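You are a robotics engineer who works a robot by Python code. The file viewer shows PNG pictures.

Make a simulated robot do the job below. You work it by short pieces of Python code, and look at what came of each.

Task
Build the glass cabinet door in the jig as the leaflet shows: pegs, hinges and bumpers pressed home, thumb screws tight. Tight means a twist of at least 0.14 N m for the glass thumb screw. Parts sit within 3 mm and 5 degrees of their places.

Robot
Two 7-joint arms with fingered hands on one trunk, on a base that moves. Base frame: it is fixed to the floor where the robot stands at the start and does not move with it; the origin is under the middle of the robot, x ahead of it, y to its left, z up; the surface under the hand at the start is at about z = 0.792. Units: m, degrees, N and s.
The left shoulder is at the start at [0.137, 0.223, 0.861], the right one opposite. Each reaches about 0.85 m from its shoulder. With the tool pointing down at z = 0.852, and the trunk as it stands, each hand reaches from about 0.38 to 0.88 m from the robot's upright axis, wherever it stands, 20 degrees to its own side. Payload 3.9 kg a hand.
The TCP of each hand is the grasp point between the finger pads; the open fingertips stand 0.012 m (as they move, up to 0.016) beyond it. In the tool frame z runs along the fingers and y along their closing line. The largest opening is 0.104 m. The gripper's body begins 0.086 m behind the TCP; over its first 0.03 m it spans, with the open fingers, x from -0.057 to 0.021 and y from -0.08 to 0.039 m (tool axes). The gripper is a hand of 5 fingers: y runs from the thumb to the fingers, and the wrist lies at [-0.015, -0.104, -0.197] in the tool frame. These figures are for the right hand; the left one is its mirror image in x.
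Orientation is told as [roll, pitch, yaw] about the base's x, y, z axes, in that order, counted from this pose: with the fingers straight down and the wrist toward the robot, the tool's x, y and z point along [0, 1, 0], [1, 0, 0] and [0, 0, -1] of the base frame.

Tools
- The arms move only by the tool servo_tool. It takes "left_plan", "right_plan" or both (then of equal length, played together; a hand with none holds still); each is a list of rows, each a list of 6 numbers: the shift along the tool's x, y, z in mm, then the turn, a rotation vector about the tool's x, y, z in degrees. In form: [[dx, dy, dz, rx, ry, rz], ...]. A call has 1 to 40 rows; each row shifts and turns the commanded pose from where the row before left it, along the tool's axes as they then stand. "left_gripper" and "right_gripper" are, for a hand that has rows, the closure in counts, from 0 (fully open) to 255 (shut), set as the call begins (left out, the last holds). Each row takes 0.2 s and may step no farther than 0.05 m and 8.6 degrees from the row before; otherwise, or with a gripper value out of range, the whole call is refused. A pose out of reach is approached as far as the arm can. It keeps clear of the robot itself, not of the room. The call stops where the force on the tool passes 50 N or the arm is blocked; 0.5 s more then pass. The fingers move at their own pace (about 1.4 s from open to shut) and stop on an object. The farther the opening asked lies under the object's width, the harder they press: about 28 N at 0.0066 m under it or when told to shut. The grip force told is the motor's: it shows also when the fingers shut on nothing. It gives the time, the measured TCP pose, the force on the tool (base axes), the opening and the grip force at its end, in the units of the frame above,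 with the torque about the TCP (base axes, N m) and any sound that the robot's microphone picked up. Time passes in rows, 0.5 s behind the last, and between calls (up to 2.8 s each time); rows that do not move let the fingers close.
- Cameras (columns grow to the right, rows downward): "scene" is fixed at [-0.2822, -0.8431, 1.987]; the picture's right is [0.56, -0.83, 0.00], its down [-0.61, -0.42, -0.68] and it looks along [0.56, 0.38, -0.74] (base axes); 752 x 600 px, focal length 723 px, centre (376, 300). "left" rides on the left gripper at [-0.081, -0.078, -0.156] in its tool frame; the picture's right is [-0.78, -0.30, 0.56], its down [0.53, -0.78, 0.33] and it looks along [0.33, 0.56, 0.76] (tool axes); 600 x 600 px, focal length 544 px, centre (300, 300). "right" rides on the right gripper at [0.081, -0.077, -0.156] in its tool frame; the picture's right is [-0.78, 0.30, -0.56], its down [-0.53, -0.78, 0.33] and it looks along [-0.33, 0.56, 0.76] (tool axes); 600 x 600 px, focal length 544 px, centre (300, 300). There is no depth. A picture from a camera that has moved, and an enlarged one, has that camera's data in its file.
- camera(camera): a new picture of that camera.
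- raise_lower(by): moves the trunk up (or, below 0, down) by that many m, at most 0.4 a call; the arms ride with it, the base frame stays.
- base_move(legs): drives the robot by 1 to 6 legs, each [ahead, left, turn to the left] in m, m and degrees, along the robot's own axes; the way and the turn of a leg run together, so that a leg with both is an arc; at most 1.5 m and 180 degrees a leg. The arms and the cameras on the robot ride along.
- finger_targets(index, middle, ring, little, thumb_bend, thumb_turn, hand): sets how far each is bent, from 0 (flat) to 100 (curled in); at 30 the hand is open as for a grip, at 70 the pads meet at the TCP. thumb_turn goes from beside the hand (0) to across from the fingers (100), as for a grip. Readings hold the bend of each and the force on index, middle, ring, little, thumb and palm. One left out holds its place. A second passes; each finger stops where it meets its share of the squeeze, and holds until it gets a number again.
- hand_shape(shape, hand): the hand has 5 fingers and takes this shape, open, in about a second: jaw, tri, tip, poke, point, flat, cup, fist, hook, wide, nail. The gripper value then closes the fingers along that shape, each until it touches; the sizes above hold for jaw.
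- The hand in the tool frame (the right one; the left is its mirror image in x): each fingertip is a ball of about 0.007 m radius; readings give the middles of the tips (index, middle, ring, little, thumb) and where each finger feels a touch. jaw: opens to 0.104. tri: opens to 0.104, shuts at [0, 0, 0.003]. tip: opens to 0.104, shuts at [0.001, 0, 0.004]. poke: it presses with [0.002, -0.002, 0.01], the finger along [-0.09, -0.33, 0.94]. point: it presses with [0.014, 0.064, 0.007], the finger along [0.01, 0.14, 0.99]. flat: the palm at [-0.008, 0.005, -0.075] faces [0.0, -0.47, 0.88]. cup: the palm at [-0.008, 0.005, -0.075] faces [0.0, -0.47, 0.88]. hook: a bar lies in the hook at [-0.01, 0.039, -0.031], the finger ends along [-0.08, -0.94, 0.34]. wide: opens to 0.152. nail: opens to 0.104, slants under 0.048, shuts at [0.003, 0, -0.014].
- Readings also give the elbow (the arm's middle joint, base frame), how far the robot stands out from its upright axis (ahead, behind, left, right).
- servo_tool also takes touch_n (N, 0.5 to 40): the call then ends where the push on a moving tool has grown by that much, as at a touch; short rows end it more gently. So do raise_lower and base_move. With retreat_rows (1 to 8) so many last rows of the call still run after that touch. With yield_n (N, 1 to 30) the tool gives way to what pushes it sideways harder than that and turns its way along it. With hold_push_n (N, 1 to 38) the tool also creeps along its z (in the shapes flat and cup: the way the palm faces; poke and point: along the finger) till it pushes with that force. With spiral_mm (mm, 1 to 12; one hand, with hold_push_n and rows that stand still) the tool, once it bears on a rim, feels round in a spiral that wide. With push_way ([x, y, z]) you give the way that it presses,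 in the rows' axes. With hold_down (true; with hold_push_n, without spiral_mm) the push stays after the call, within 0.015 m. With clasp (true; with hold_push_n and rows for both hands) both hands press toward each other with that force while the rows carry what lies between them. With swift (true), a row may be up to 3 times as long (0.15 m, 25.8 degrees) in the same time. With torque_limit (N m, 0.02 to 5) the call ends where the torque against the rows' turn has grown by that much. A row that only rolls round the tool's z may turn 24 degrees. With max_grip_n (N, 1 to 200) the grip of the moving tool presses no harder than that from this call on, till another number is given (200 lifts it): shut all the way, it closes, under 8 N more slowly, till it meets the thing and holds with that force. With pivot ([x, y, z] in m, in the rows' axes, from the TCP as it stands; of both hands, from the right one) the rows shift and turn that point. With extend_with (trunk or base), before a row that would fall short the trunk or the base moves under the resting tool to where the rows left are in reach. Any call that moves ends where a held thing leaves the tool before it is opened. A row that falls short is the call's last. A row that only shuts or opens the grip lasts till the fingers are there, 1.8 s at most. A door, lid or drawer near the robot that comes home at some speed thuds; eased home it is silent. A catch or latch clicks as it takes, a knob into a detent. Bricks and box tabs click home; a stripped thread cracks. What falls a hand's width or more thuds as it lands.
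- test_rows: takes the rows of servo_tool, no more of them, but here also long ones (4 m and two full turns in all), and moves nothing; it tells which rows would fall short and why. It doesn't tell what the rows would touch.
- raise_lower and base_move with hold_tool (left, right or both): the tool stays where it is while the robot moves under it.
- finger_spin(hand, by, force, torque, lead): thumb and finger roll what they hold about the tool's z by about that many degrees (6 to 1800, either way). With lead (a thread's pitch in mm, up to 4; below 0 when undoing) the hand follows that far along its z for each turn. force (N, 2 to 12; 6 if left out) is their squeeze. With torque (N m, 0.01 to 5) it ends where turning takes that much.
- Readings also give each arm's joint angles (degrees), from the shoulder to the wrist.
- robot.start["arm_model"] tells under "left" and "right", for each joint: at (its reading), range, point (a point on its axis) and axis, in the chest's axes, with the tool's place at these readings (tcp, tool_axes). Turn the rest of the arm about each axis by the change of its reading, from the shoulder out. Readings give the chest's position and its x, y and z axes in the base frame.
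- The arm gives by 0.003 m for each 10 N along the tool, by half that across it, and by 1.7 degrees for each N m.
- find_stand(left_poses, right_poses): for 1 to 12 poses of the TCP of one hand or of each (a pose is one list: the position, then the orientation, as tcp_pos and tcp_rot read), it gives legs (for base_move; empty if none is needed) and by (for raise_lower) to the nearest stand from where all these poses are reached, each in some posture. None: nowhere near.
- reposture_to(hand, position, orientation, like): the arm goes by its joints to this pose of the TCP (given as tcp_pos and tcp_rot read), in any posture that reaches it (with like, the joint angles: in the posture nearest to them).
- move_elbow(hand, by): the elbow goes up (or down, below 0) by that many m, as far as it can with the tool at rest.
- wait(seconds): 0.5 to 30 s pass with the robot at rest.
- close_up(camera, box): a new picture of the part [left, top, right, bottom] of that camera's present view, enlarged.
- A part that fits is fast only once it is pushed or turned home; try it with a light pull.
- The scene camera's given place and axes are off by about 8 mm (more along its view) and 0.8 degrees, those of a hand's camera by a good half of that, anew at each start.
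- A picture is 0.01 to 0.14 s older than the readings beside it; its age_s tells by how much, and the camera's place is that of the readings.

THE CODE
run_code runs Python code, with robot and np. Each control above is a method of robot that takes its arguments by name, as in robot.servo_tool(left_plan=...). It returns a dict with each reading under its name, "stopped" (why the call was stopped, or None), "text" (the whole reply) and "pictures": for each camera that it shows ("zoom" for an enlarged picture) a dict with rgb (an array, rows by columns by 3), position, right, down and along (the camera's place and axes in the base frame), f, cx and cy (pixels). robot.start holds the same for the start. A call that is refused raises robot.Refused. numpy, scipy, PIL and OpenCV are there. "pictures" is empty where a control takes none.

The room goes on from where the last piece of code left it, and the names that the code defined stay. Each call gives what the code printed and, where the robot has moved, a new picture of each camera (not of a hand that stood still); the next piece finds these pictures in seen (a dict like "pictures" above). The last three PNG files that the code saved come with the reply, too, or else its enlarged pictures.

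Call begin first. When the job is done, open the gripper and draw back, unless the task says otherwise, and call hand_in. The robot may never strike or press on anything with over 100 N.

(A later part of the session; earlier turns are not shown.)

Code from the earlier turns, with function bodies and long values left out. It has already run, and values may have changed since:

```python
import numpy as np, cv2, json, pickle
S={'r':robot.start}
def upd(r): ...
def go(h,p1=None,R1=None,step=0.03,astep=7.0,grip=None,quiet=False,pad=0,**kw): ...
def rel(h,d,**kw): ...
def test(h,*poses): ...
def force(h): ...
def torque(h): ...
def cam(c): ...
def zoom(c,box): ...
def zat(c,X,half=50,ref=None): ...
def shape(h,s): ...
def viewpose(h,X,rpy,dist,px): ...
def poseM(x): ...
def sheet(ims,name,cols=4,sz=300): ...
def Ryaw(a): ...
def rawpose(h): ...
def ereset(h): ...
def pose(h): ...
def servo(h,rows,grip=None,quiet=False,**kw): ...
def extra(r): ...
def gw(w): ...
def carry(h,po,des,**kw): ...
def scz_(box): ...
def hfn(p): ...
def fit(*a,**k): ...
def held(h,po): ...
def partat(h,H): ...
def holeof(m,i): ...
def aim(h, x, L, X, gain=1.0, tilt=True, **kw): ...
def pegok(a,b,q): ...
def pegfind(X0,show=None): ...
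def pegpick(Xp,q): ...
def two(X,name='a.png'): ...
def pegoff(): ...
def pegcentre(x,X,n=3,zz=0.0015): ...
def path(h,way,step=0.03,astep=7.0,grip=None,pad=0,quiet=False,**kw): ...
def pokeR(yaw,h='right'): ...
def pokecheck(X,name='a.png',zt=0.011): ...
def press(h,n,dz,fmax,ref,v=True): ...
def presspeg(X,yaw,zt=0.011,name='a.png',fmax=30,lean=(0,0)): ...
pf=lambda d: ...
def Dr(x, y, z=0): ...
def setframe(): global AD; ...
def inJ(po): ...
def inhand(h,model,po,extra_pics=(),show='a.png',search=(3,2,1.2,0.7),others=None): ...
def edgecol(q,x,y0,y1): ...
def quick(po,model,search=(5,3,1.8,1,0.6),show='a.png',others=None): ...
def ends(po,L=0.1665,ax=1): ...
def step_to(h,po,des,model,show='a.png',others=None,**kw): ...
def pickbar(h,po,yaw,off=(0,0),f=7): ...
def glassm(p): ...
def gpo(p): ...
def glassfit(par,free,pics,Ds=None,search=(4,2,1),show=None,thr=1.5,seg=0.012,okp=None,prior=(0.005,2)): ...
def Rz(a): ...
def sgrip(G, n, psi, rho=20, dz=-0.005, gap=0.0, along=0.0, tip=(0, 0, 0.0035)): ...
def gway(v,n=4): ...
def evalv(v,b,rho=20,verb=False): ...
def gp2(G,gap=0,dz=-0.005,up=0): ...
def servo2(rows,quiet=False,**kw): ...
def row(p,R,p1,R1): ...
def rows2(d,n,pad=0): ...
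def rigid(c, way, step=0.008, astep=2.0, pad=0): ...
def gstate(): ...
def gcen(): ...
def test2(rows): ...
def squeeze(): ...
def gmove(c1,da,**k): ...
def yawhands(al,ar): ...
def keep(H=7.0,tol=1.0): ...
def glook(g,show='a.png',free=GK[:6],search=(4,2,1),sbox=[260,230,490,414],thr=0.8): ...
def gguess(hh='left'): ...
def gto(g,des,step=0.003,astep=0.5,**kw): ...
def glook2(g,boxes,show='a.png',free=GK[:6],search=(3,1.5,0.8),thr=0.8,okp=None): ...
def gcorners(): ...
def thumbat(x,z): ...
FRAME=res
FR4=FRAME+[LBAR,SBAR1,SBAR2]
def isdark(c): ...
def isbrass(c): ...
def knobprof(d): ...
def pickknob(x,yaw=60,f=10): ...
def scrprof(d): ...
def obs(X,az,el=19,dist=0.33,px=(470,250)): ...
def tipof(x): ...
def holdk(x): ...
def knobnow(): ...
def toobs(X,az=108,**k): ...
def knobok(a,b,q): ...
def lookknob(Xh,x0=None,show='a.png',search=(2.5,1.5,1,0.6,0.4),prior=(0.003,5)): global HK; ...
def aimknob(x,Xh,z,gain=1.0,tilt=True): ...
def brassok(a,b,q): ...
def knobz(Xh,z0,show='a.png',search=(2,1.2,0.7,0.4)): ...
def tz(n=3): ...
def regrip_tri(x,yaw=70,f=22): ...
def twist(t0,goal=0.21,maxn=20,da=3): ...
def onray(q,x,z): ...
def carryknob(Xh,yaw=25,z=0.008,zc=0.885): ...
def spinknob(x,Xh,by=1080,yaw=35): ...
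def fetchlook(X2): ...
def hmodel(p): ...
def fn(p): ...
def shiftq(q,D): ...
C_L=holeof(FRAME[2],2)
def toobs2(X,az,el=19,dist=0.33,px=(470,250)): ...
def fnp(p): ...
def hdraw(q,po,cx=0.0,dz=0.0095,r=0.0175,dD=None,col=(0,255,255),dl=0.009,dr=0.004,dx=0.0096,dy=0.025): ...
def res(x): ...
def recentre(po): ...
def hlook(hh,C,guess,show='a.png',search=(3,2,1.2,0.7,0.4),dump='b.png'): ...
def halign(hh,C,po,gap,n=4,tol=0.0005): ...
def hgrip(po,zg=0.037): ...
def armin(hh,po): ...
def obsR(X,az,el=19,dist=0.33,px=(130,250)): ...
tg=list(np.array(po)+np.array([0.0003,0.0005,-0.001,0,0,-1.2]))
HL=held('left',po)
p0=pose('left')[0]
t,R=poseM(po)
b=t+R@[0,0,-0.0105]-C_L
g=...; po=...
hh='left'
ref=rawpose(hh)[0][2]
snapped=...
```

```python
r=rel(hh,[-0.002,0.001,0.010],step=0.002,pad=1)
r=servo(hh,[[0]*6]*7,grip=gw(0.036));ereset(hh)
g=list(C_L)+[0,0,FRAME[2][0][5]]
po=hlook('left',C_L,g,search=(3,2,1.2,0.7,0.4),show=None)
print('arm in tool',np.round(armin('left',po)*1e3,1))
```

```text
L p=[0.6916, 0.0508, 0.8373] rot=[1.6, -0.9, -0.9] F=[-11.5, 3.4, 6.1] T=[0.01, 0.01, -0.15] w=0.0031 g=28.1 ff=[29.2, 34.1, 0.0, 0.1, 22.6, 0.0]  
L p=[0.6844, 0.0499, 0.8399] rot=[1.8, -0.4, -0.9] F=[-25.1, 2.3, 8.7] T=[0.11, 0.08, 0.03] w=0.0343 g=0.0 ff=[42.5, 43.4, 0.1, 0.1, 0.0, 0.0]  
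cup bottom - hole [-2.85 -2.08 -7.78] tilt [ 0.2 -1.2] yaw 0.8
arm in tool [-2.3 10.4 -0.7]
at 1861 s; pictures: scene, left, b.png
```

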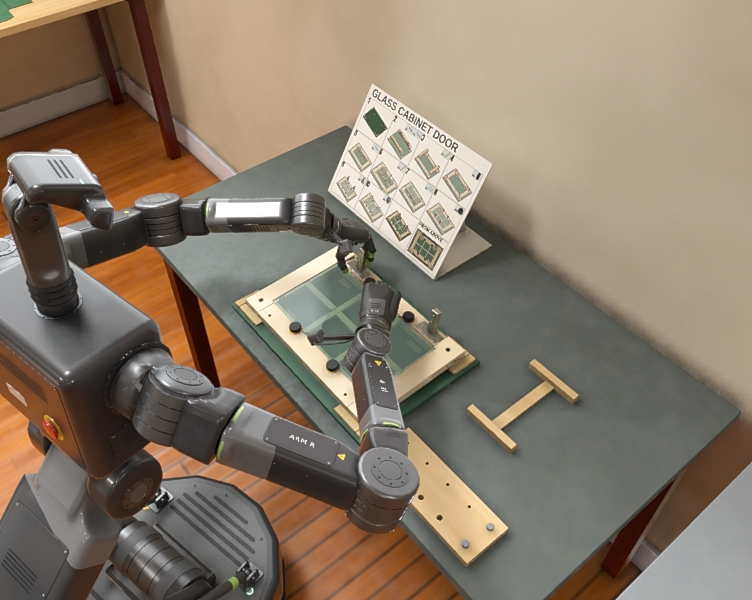

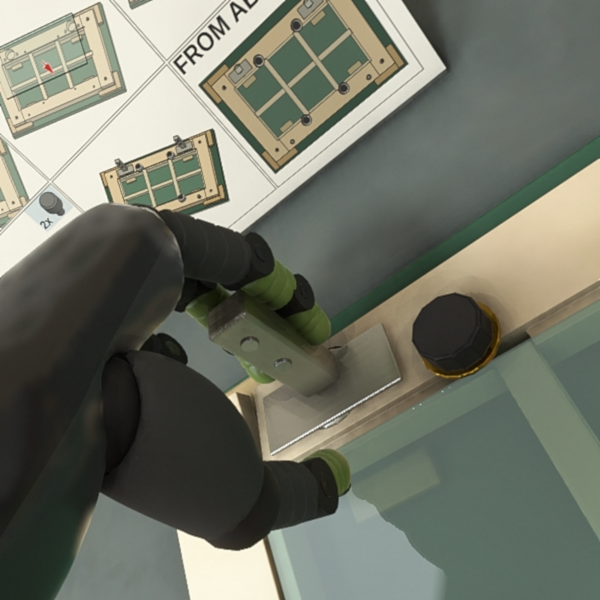

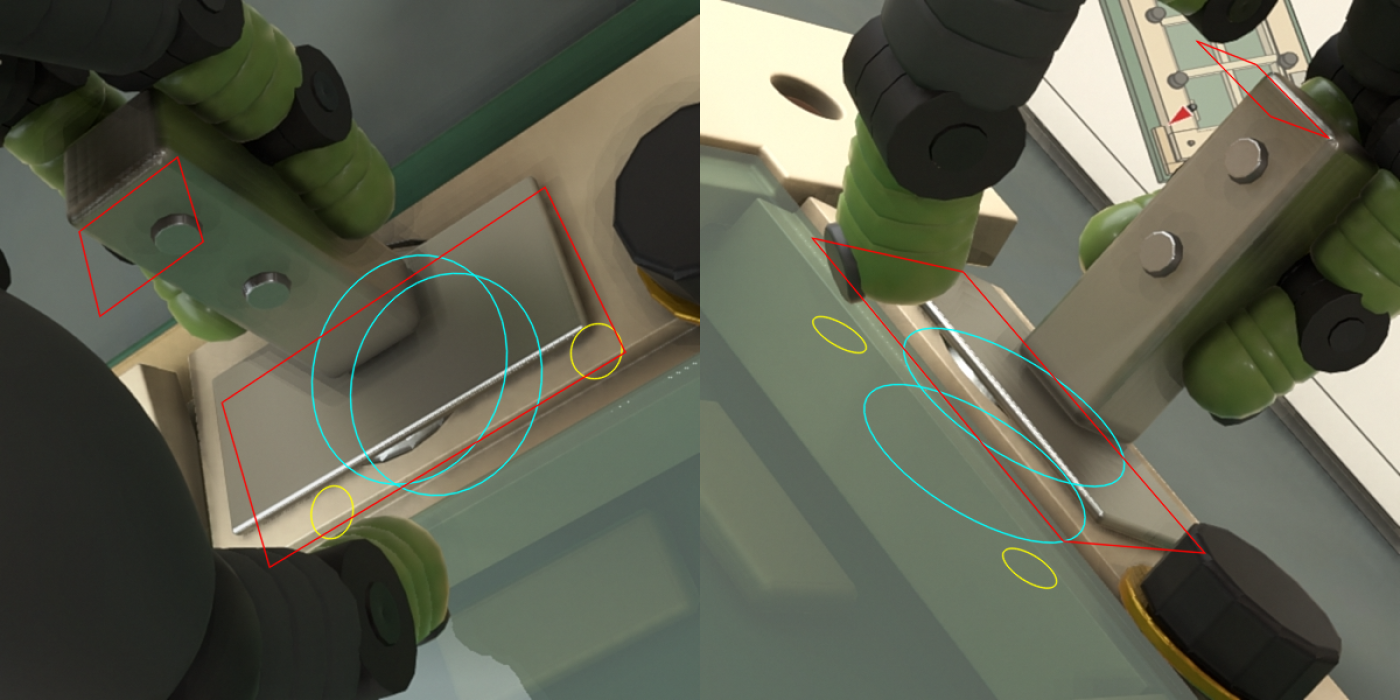

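```python
print(np.round(S['left_fingertips'],4).tolist(),S['left_touch'],S['left_bend'])
for i in range(22):
    F=force(hh)
    if abs(F[0])<2.0 and abs(F[1])<2.5: break
    d=np.array([np.clip(F[0]*0.00025,-0.0018,0.0018),np.clip(F[1]*0.0001,-0.0006,0.0006),np.clip((F[2]-5)*0.0001,-0.0006,0.0006)])
    r=rel(hh,d,step=0.002,pad=1,quiet=True)
    print(np.round(pose(hh)[0],4),np.round(force(hh),1),S['left_finger forces'],S['left_fingertips'][0],extra(r))
sheet([zat('left',C_L+[0,0,0.015],150),zat('right',C_L+[0,0.01,0.015],90)],'b.png',2,650)
```

```text
[[-0.0132, 0.0256, 0.0043], [0.0109, 0.0227, 0.0049], [0.0246, -0.0066, -0.0562], [0.0367, -0.0076, -0.0623], [0.0007, -0.025, 0.0028]] [[-0.0098, 0.0253, 0.0035], [0.008, 0.0251, 0.0036], None, None, None] [54.0, 58.0, 95.0, 97.0, 56.0, 100.0]
[0.6835 0.0497 0.84  ] [-24.9   3.1   9.9] [44.0, 45.7, 0.1, 0.0, 0.1, 0.0] [-0.0132, 0.0256, 0.0043] 
[0.6827 0.0503 0.84  ] [-20.5   2.5   7.9] [40.4, 41.3, 0.0, 0.0, 0.0, 0.0] [-0.0132, 0.0256, 0.0043] 
[0.6843 0.0506 0.8394] [-17.7   1.8   7.9] [41.0, 41.0, 0.0, 0.1, 0.0, 0.1] [-0.0132, 0.0256, 0.0043] 
[0.683  0.0503 0.8397] [-13.6   0.    6.5] [40.6, 39.6, 0.0, 0.0, 0.1, 0.0] [-0.0132, 0.0256, 0.0043] 
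[0.6817 0.0503 0.8392] [-10.7   0.9   7. ] [41.2, 40.5, 0.0, 0.0, 0.0, 0.1] [-0.0132, 0.0256, 0.0043] 
[0.6804 0.0501 0.839 ] [-7.9  0.   5.8] [41.8, 41.3, 0.0, 0.0, 0.0, 0.0] [-0.0133, 0.0252, 0.0043] 
[0.679  0.0501 0.8389] [-6.7 -0.9  4.4] [42.3, 41.6, 0.0, 0.1, 0.0, 0.0] [-0.0133, 0.0252, 0.0043] 
[0.6778 0.0498 0.8386] [-6.7 -0.5  4.8] [45.2, 42.8, 0.1, 0.0, 0.1, 0.0] [-0.0133, 0.0252, 0.0043] 
[0.6767 0.0497 0.8383] [-3.5 -0.2  3. ] [45.2, 42.1, 0.0, 0.0, 0.0, 0.0] [-0.0133, 0.0252, 0.0043] 
[0.6762 0.0497 0.8379] [-3.1 -0.1  3.8] [45.4, 42.5, 0.0, 0.1, 0.0, 0.0] [-0.0133, 0.0252, 0.0043] 
[0.6758 0.0497 0.8377] [-2.3 -1.6  3.9] [47.3, 42.9, 0.1, 0.0, 0.0, 0.0] [-0.0133, 0.0252, 0.0043] 
[0.6756 0.0495 0.8374] [ 0.8 -0.4  3. ] [48.0, 42.7, 0.0, 0.0, 0.0, 0.0] [-0.0133, 0.0252, 0.0043]
at 1871 s; pictures: scene, right, left, b.png
```

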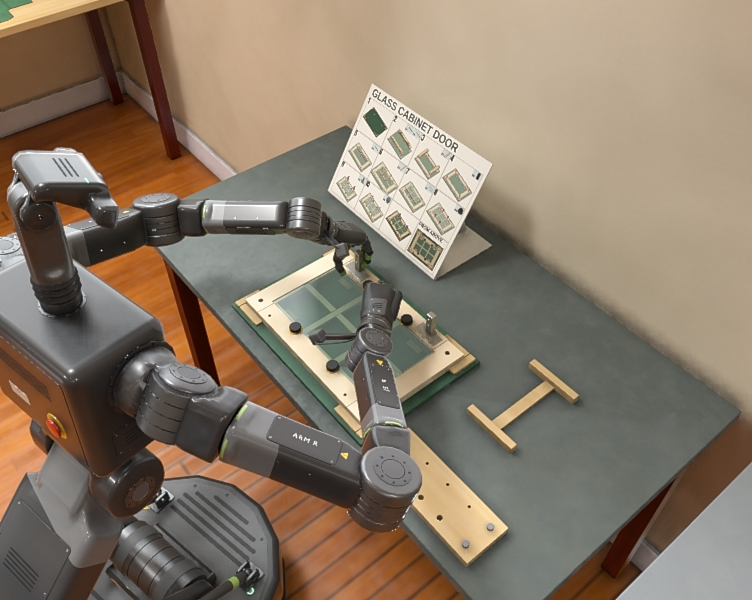

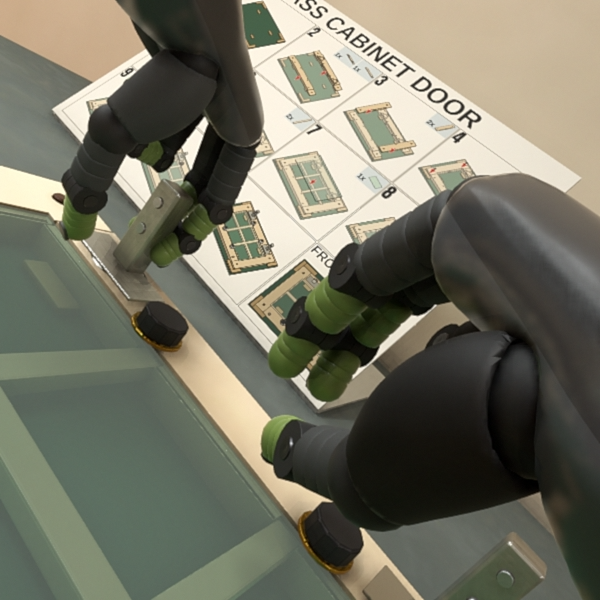

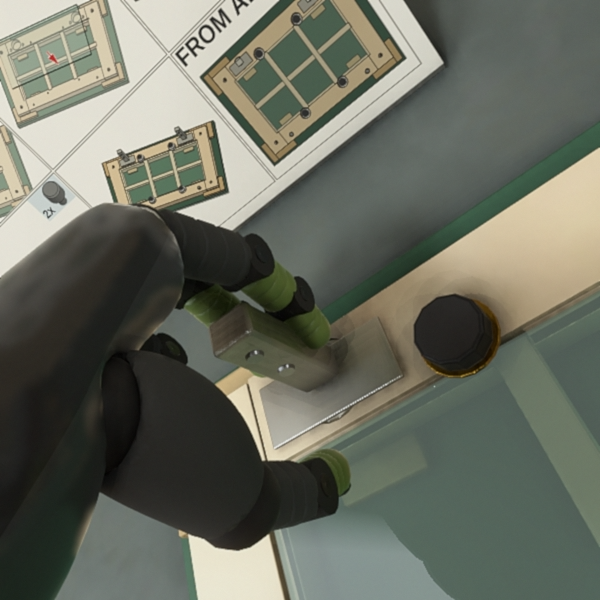

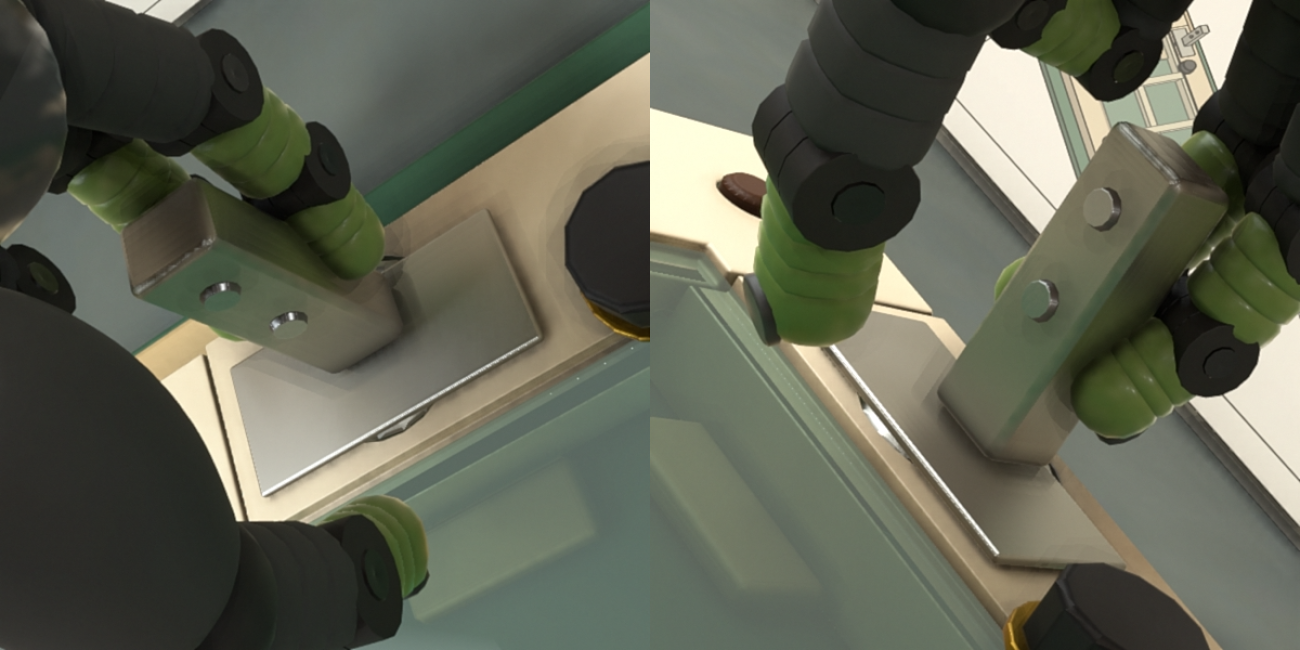

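```python
def unload(n=8,tol=2.5,fz=4):
    for i in range(n):
        F=force(hh)
        if abs(F[0])<tol and abs(F[1])<tol+1: break
        d=np.array([np.clip(F[0]*0.00025,-0.0018,0.0018),np.clip(F[1]*0.00015,-0.001,0.001),np.clip((F[2]-fz)*0.0001,-0.0006,0.0006)])
        r=rel(hh,d,step=0.002,pad=1,quiet=True)
    print('  after',np.round(pose(hh)[0],4),np.round(force(hh),1),S['left_finger forces'],np.round(S['left_fingertips'],4)[:2].tolist(),S['left_bend'])
for b in (53,52):
    r=robot.finger_targets(index=b,hand='left');upd(r)
    print(b,np.round(force(hh),1),np.round(torque(hh),2),S['left_finger forces'],np.round(S['left_fingertips'],4)[:2].tolist(),S['left_bend'],extra(r))
    unload()
sheet([zat('left',C_L+[0,0,0.015],150),zat('right',C_L+[0,0.01,0.015],90)],'b.png',2,650)
```

```text
53 [-5.6  4.2  3.9] [ 0.03 -0.1   0.05] [10.7, 15.4, 0.0, 0.0, 0.0, 0.0] [[-0.0163, 0.0276, 0.003], [0.0092, 0.0267, 0.0041]] [53.0, 54.0, 95.0, 97.0, 56.0, 100.0] 
  after [0.6718 0.0518 0.8363] [-1.4  1.4  3. ] [9.6, 10.1, 0.1, 0.1, 0.1, 0.1] [[-0.0165, 0.0302, 0.0033], [0.0102, 0.029, 0.0045]] [52.0, 53.0, 95.0, 97.0, 55.0, 100.0]
52 [-2.  -0.3  4.3] [-0.04 -0.13 -0.08] [14.3, 13.8, 0.1, 0.1, 0.0, 0.1] [[-0.0151, 0.0307, 0.0048], [0.0111, 0.0289, 0.0039]] [50.0, 53.0, 95.0, 97.0, 55.0, 100.0] 
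  after [0.6718 0.0518 0.8363] [-2.  -0.3  4.3] [14.3, 13.8, 0.1, 0.1, 0.0, 0.1] [[-0.0151, 0.0307, 0.0048], [0.0111, 0.0289, 0.0039]] [50.0, 53.0, 95.0, 97.0, 55.0, 100.0]
at 1876 s; pictures: scene, left, b.png
```

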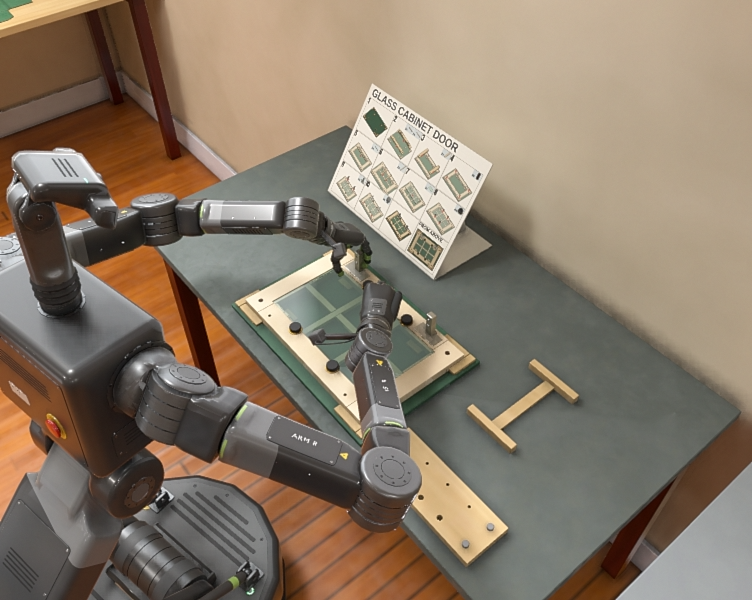

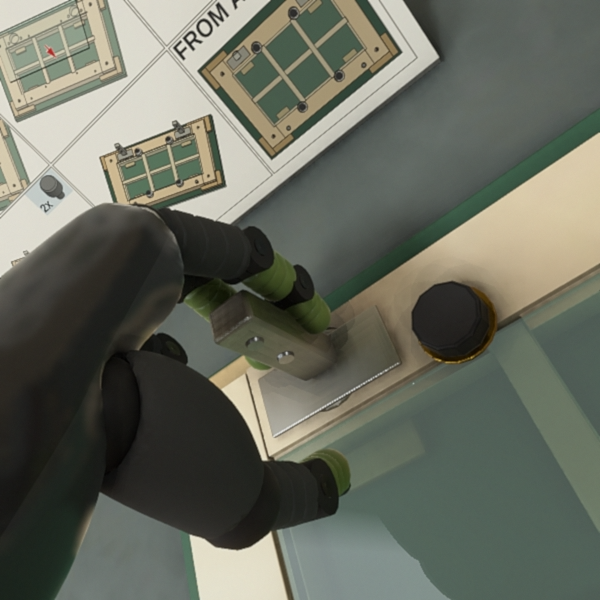

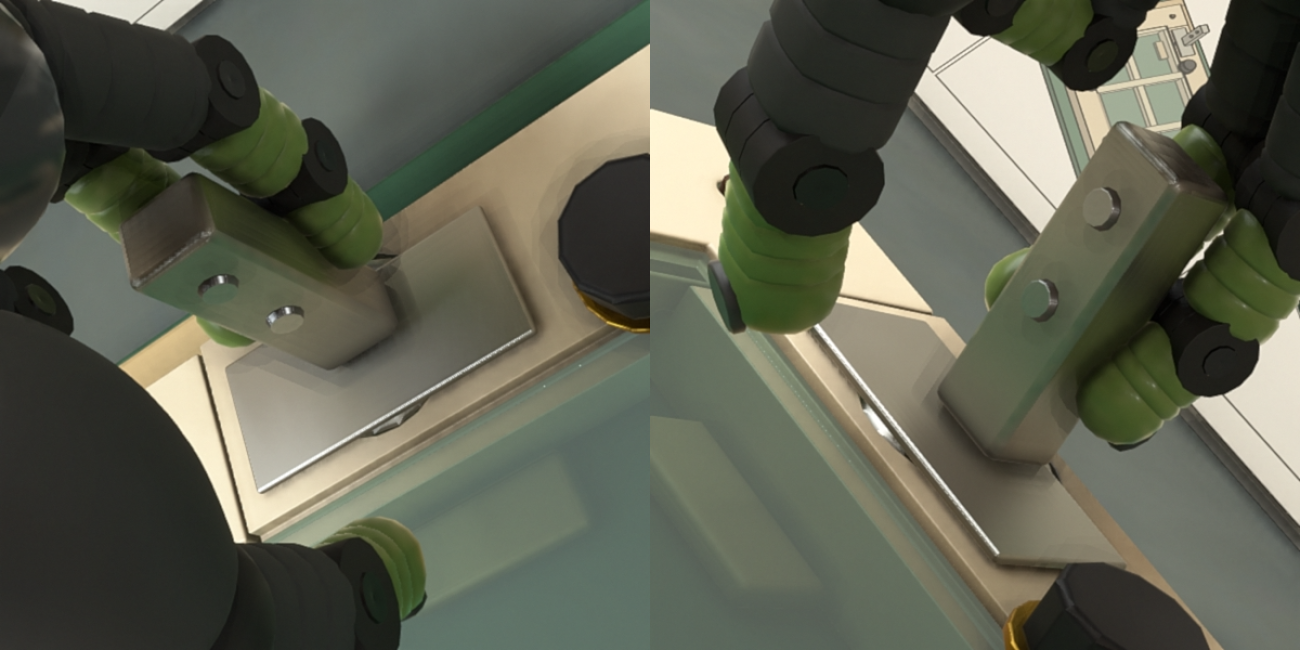

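```python
for b in (49,47.5,46,44.5,43,41,39):
    r=robot.finger_targets(index=b,hand='left');upd(r)
    print(b,np.round(force(hh),1),np.round(torque(hh),2),S['left_finger forces'],np.round(S['left_fingertips'],4)[:2].tolist(),S['left_bend'],extra(r))
    if S['left_finger forces'][0]<0.6: break
    if abs(force(hh)[0])>4: unload(tol=3.5)
sheet([zat('left',C_L+[0,0,0.015],150),zat('right',C_L+[0,0.01,0.015],90)],'b.png',2,650)
```

```text
49 [1.4 4.1 0.3] [0.01 0.02 0.15] [0.1, 3.8, 0.0, 0.0, 0.1, 0.0] [[-0.011, 0.0391, 0.0046], [0.0094, 0.0281, 0.0047]] [44.0, 53.0, 95.0, 97.0, 53.0, 100.0]
at 1877 s; pictures: scene, left, b.png
```

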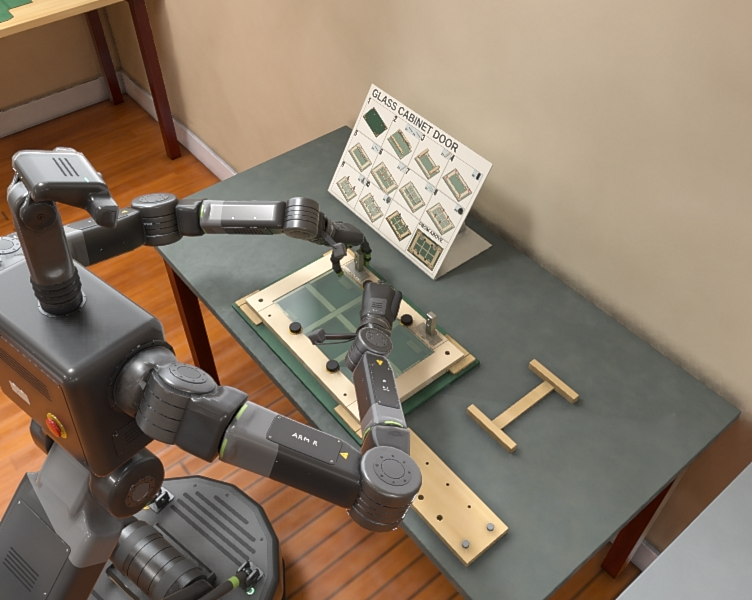

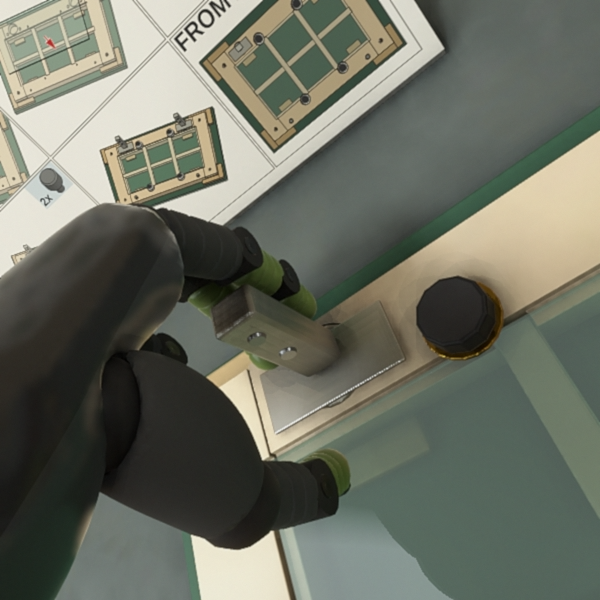

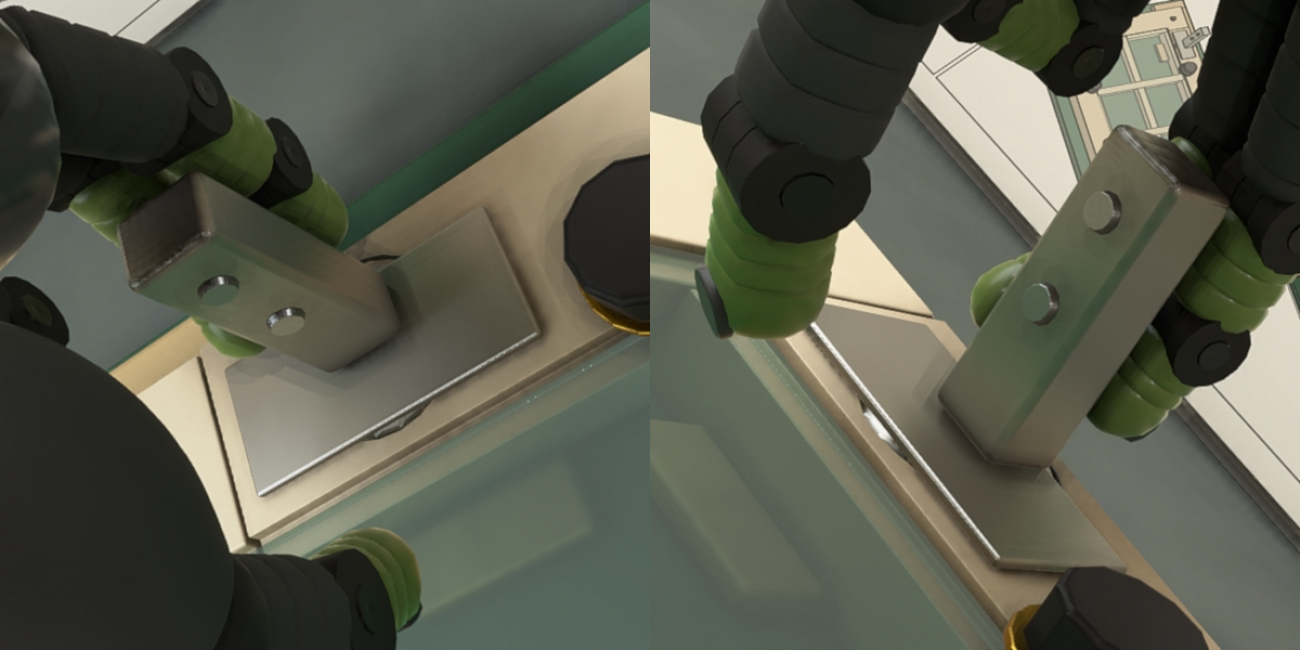

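```python
r=rel(hh,[0.001,0.0035,0],step=0.001,pad=1)
r=rel(hh,[0.020,0,0],step=0.002,pad=1,touch_n=4)
print(np.round(S['left_fingertips'],4)[[0,1,4]].tolist())
if not r['stopped']:
    r=rel(hh,[0,0,0.06],step=0.005,pad=1,touch_n=4)
sheet([zat('left',C_L+[0,0,0.015],150),zat('right',C_L+[0,0.01,0.015],90)],'b.png',2,650)
```

```text
L p=[0.6728, 0.0554, 0.8361] rot=[1.3, -1.2, -0.4] F=[1.7, 2.1, 0.6] T=[0.02, 0.02, 0.12] w=0.0515 g=1.4 ff=[0.0, 3.0, 0.0, 0.0, 0.1, 0.0]  
L p=[0.693, 0.0554, 0.836] rot=[1.3, -1.1, -0.5] F=[-0.2, 0.2, 0.0] T=[-0.02, 0.05, 0.0] w=0.0513 g=0.1 ff=[0.0, 0.0, 0.1, 0.1, 0.1, 0.0]  
[[-0.011, 0.0391, 0.0046], [0.0058, 0.0252, 0.0054], [0.0007, -0.025, 0.0028]]
L p=[0.6932, 0.0554, 0.8961] rot=[1.2, -1.1, -0.5] F=[0.5, 0.8, 0.4] T=[-0.06, 0.0, -0.02] w=0.0513 g=0.1 ff=[0.1, 0.1, 0.0, 0.0, 0.1, 0.0]
at 1884 s; pictures: scene, left, b.png
```

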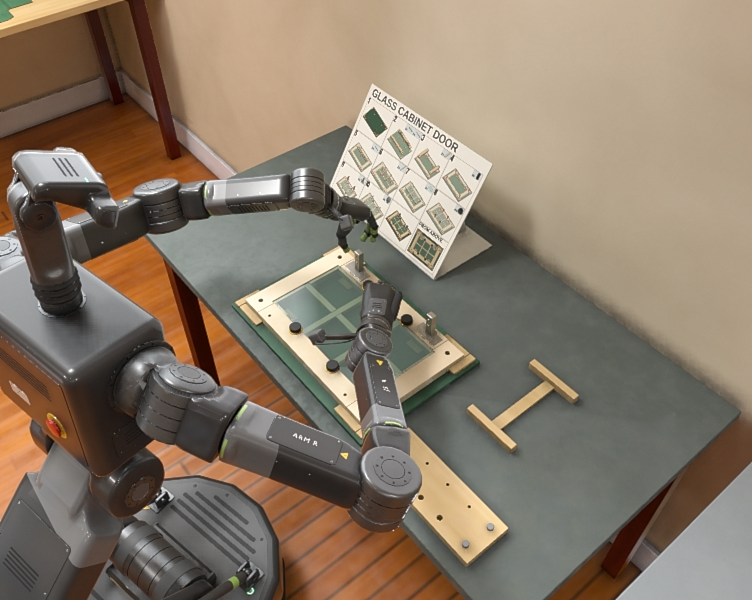

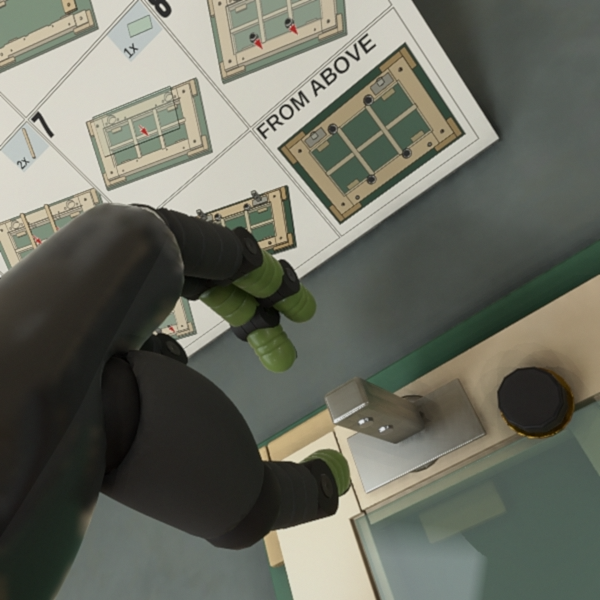

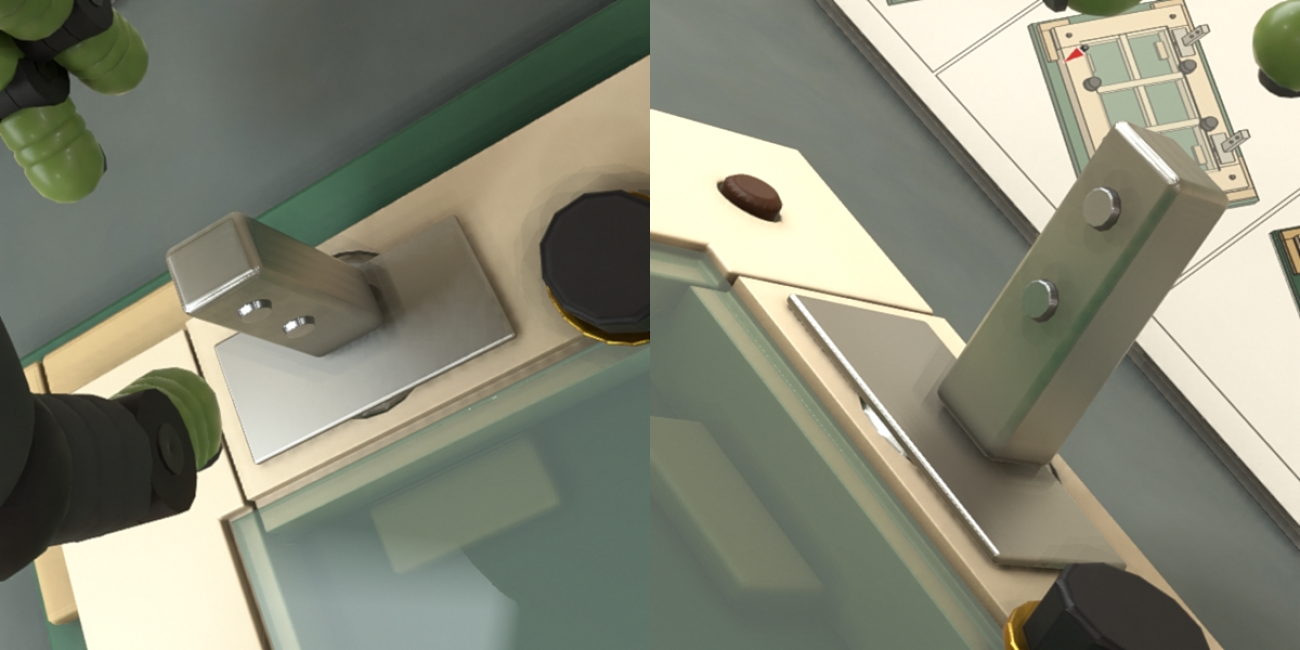

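```python
shape('left','tri');servo('left',[[0]*6]*6,grip=gw(0.012),quiet=True);ereset('left')
PI=[cam('right'),cam('left')]
def vgo(hh,X,rp,dist,px,zmin=0.90):
    P=viewpose(hh,np.array(X),rp,dist,px);p,_=pose(hh)
    way=[(np.r_[p[:2],max(p[2],0.915)],pose(hh)[1]),(np.r_[P[:2],max(P[2],0.915)],rp),(P,rp)]
    t=robot_quiet_test(hh,way)
    if t and P[2]>=zmin: path(hh,way,pad=1,quiet=True);return cam(hh)
    print('no',hh,np.round(P,3),t);return None
import io,contextlib
def robot_quiet_test(hh,way):
    with contextlib.redirect_stdout(io.StringIO()): t=test(hh,*way)
    return 'every row' in t['text']
go('left',np.array([0.62,0.22,0.95]),Ryaw(-30),quiet=True)
for X,rp,dist,px in (((0.66,-0.20,0.812),[0,-15,20],0.33,(200,250)),((0.60,-0.15,0.812),[0,-15,80],0.33,(200,200))):
    q=vgo('right',X,rp,dist,px)
    if q is not None: PI.append(q)
go('right',np.array([0.55,-0.36,0.95]),Ryaw(50),quiet=True)
for X,rp,dist,px in (((0.60,0.03,0.812),[0,-15,-75],0.34,(420,200)),((0.60,0.05,0.812),[0,-10,-20],0.34,(420,220))):
    q=vgo('left',X,rp,dist,px)
    if q is not None: PI.append(q)
go('left',np.array([0.58,0.26,0.96]),Ryaw(-30),quiet=True)
PI.append(scz_([225,230,490,442]))
sheet(PI,'a.png',3,560)
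```

```text
L p=[0.6932, 0.0554, 0.8961] rot=[1.2, -1.1, -0.5] F=[0.2, -0.5, 1.2] T=[-0.03, 0.0, -0.02] w=0.0962 g=0.1 ff=[0.0, 0.0, 0.1, 0.0, 0.1, 0.0] None 
no right [ 0.542 -0.279  0.9  ] True
no right [ 0.622 -0.311  0.882] True
no left [0.623 0.192 0.882] True
at 1898 s; pictures: scene, right, left, a.png
```

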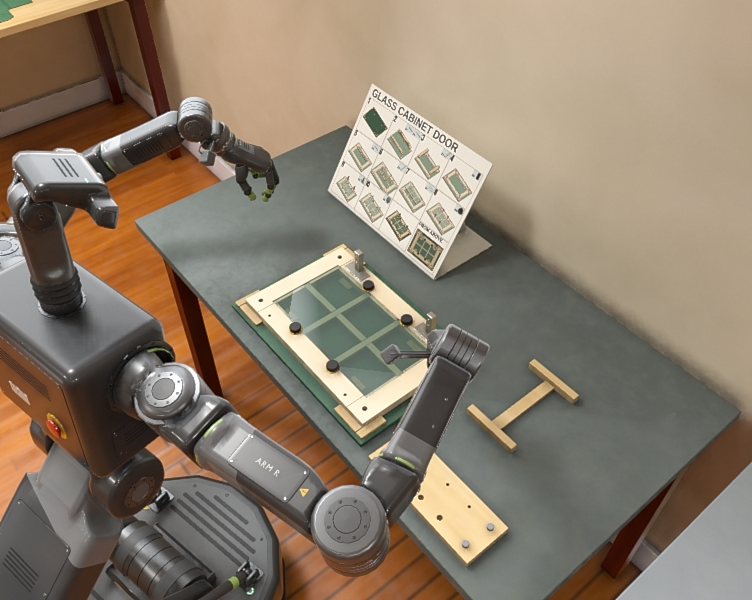

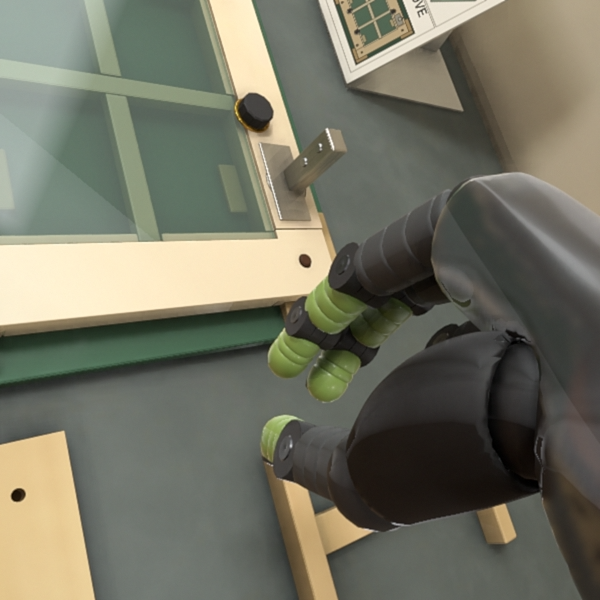

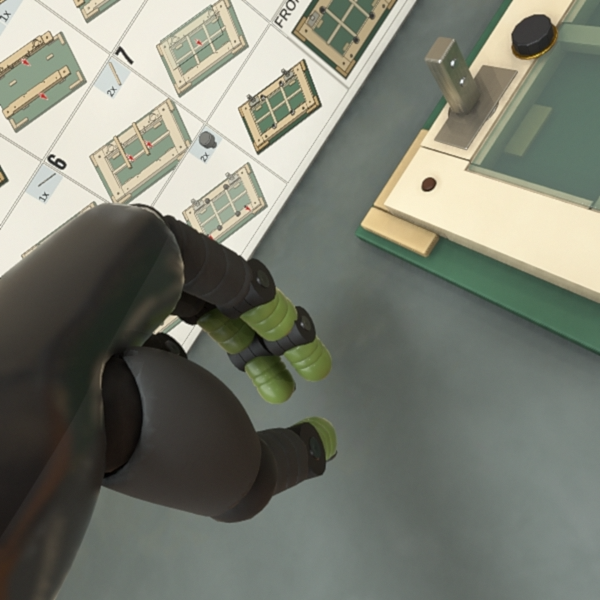

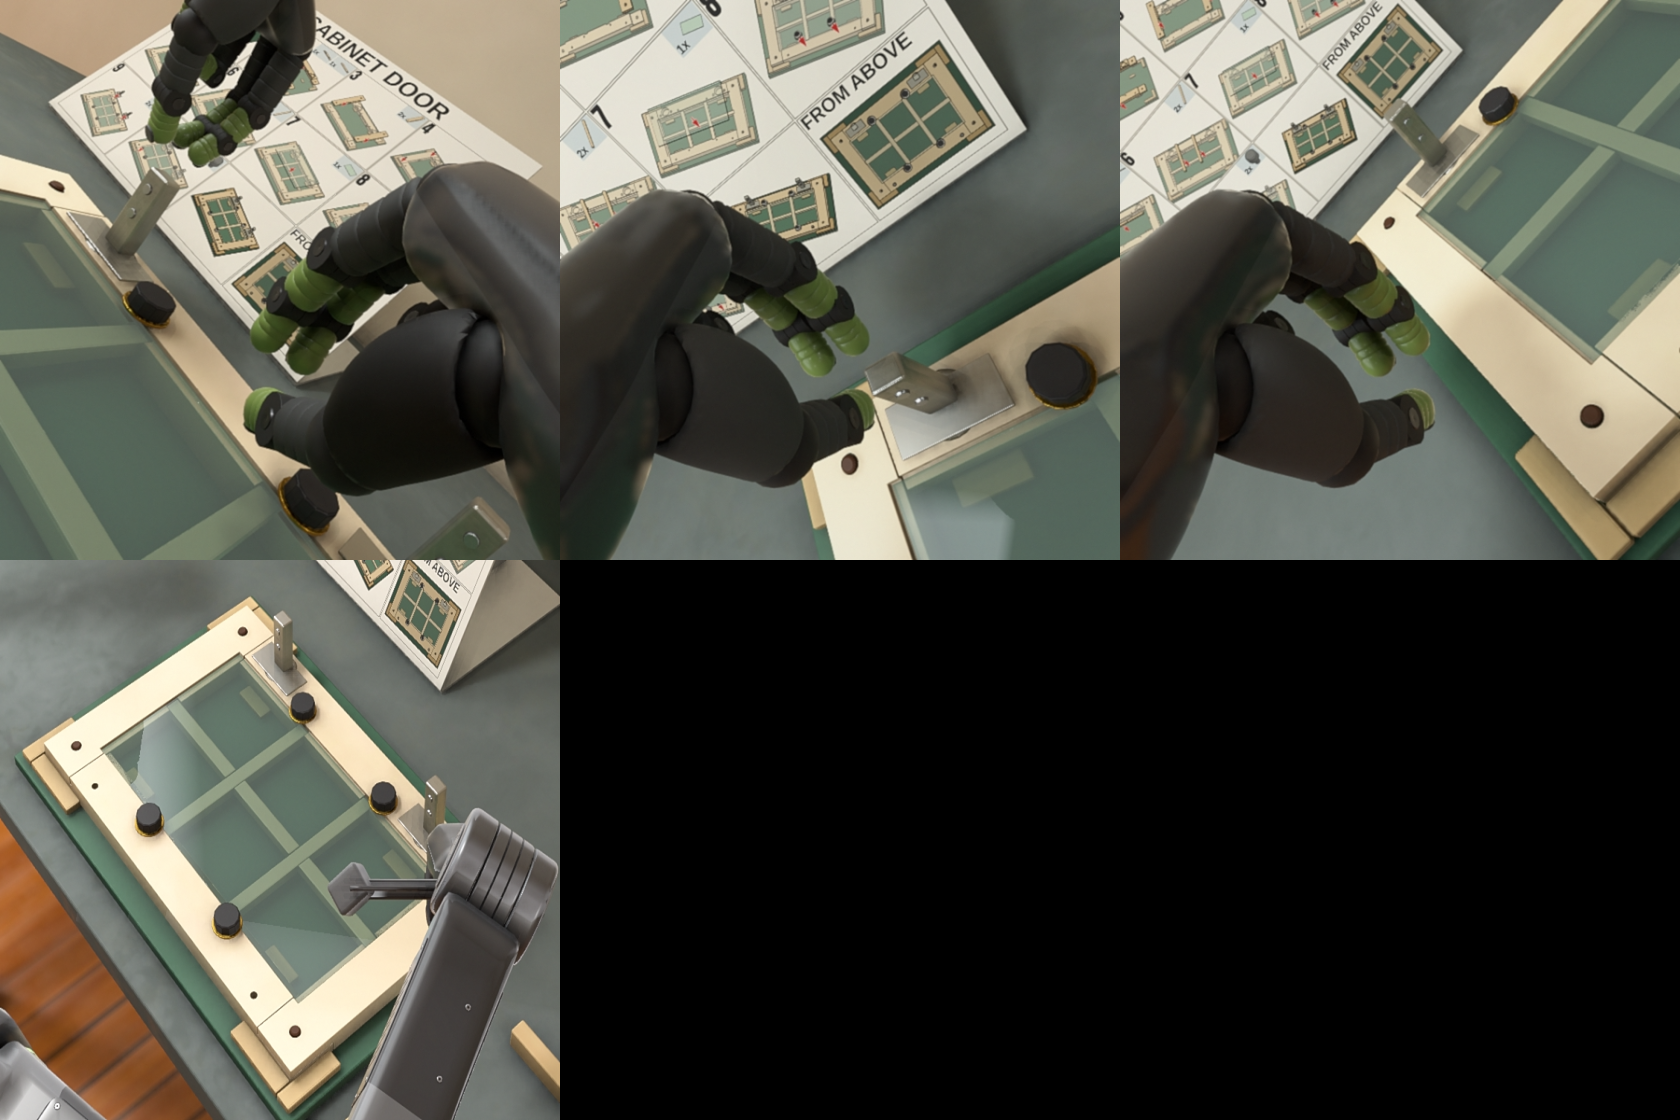

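```python
PG=[holeof(FRAME[2],0),holeof(FRAME[2],5),holeof(FRAME[1],0)]
PFL=np.r_[PG[0][:2],0.8121];PFR=np.r_[PG[1][:2],0.8121];print(PFL,PFR)
a=zoom('right',[215,160,355,300]);b=zoom('left',[390,100,530,240])
PI+= [cam('right'),cam('left')]
sheet([a,b],'a.png',2,750)
```

```text
[0.69000766 0.11236346 0.8121    ] [ 0.68670031 -0.25762176  0.8121    ]
at 1898 s; pictures: a.png
```

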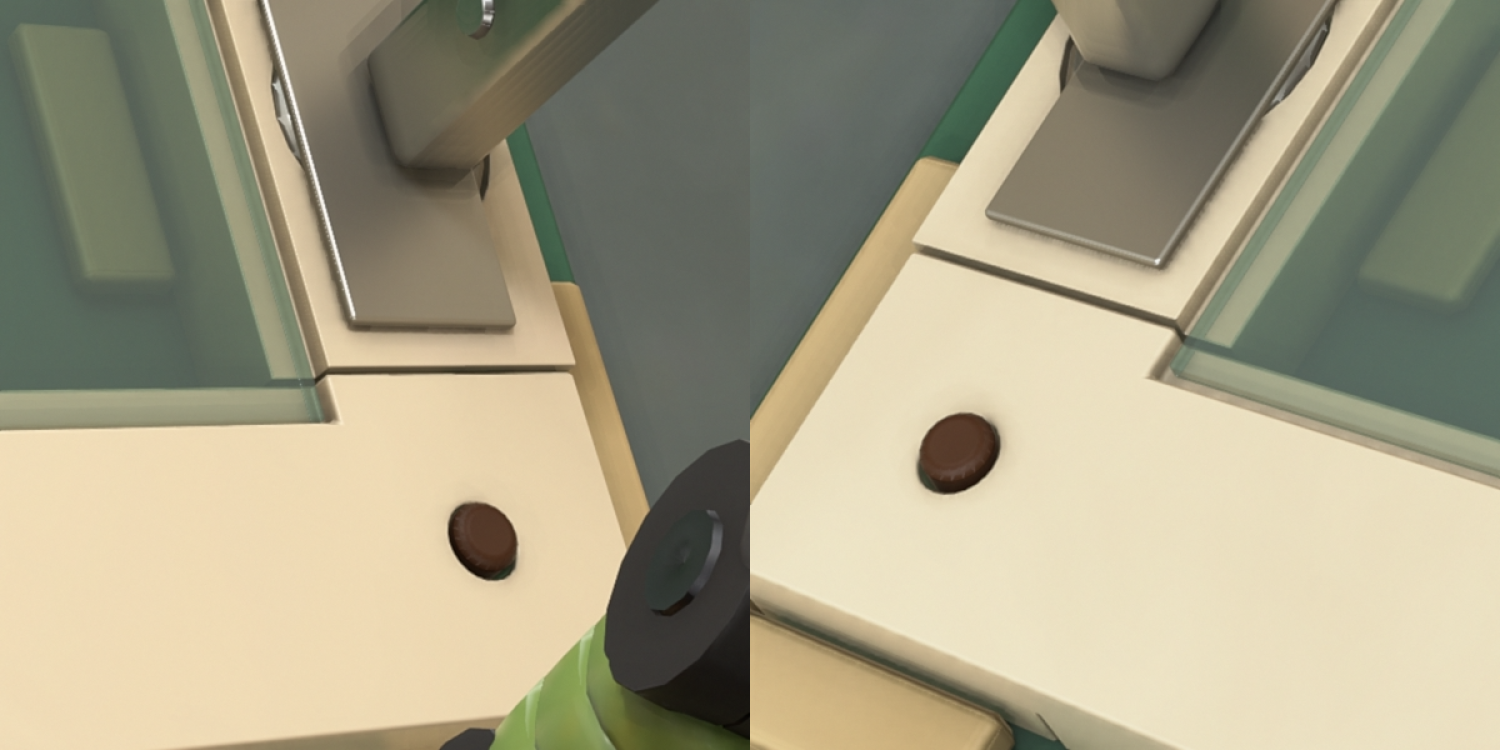

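```python
for X,rp,dist,px in (((0.60,-0.15,0.812),[0,-15,80],0.34,(200,200)),((0.62,-0.15,0.812),[0,-20,20],0.34,(170,280))):
    q=vgo('right',X,rp,dist,px,zmin=0.88)
    if q is not None: PI.append(q)
go('right',np.array([0.55,-0.36,0.95]),Ryaw(50),quiet=True)
q=vgo('left',(0.60,0.03,0.812),[0,-15,-75],0.35,(420,200),zmin=0.88)
if q is not None: PI.append(q)
go('left',np.array([0.58,0.26,0.96]),Ryaw(-30),quiet=True)
def fullfit(pics,models,which,show=None):
    P={}
    for i in which:
        po=models[i][0];P.update({'x%d'%i:po[0],'y%d'%i:po[1],'z%d'%i:po[2],'a_r%d'%i:po[3],'a_p%d'%i:po[4],'a_y%d'%i:po[5]})
    def fn(p): return [([p[k+'%d'%i] for k in ('x','y','z','a_r','a_p','a_y')],m[1]) if i in which else m for i,m in enumerate(models)]
    P=fit(fn,P,list(P),pics,search=(2.5,1.5,1,0.6),sig=(0.0015,0.15),show=show,prior={k:(0.002 if k[0]!='a' else 2) for k in P},verbose=False)
    out=fn(P)
    for i in which: print(i,inJ(out[i][0]),'was',inJ(models[i][0]))
    return out
print(len(FR4))
FF=fullfit(PI,FR4,range(1,len(FR4)),show='a.png')
```

```text
8
1 [-111.31   -1.02    0.11    0.11    0.23   -0.11] was [-110.55   -0.23    0.      0.      0.     -0.02]
2 [110.43  -1.21  -0.38   0.13   0.72 179.79] was [110.07  -0.73   0.     0.     0.   179.93]
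3 [ -0.34 184.7   -0.69   0.28  -0.05  -0.12] was [ -0.24 184.82   0.     0.     0.     0.09]
4 [  -1.67 -187.2     0.09    1.19    0.05  179.81] was [  -0.55 -186.06    0.      0.      0.    179.84]
5 [ -1.36  -0.24   5.12   0.07  -2.03 179.83] was [   0.3   -0.1    5.4    0.     0.  -180. ]
6 [-0.69 52.03  5.38 -1.12  0.01 -0.14] was [-0.3 53.1  5.7  0.   0.   0. ]
7 [ -0.47 -54.91   5.57  -2.04   0.01  -0.1 ] was [ -0.7 -53.5   5.7   0.    0.    0. ]
at 1909 s; pictures: scene, a.png
```

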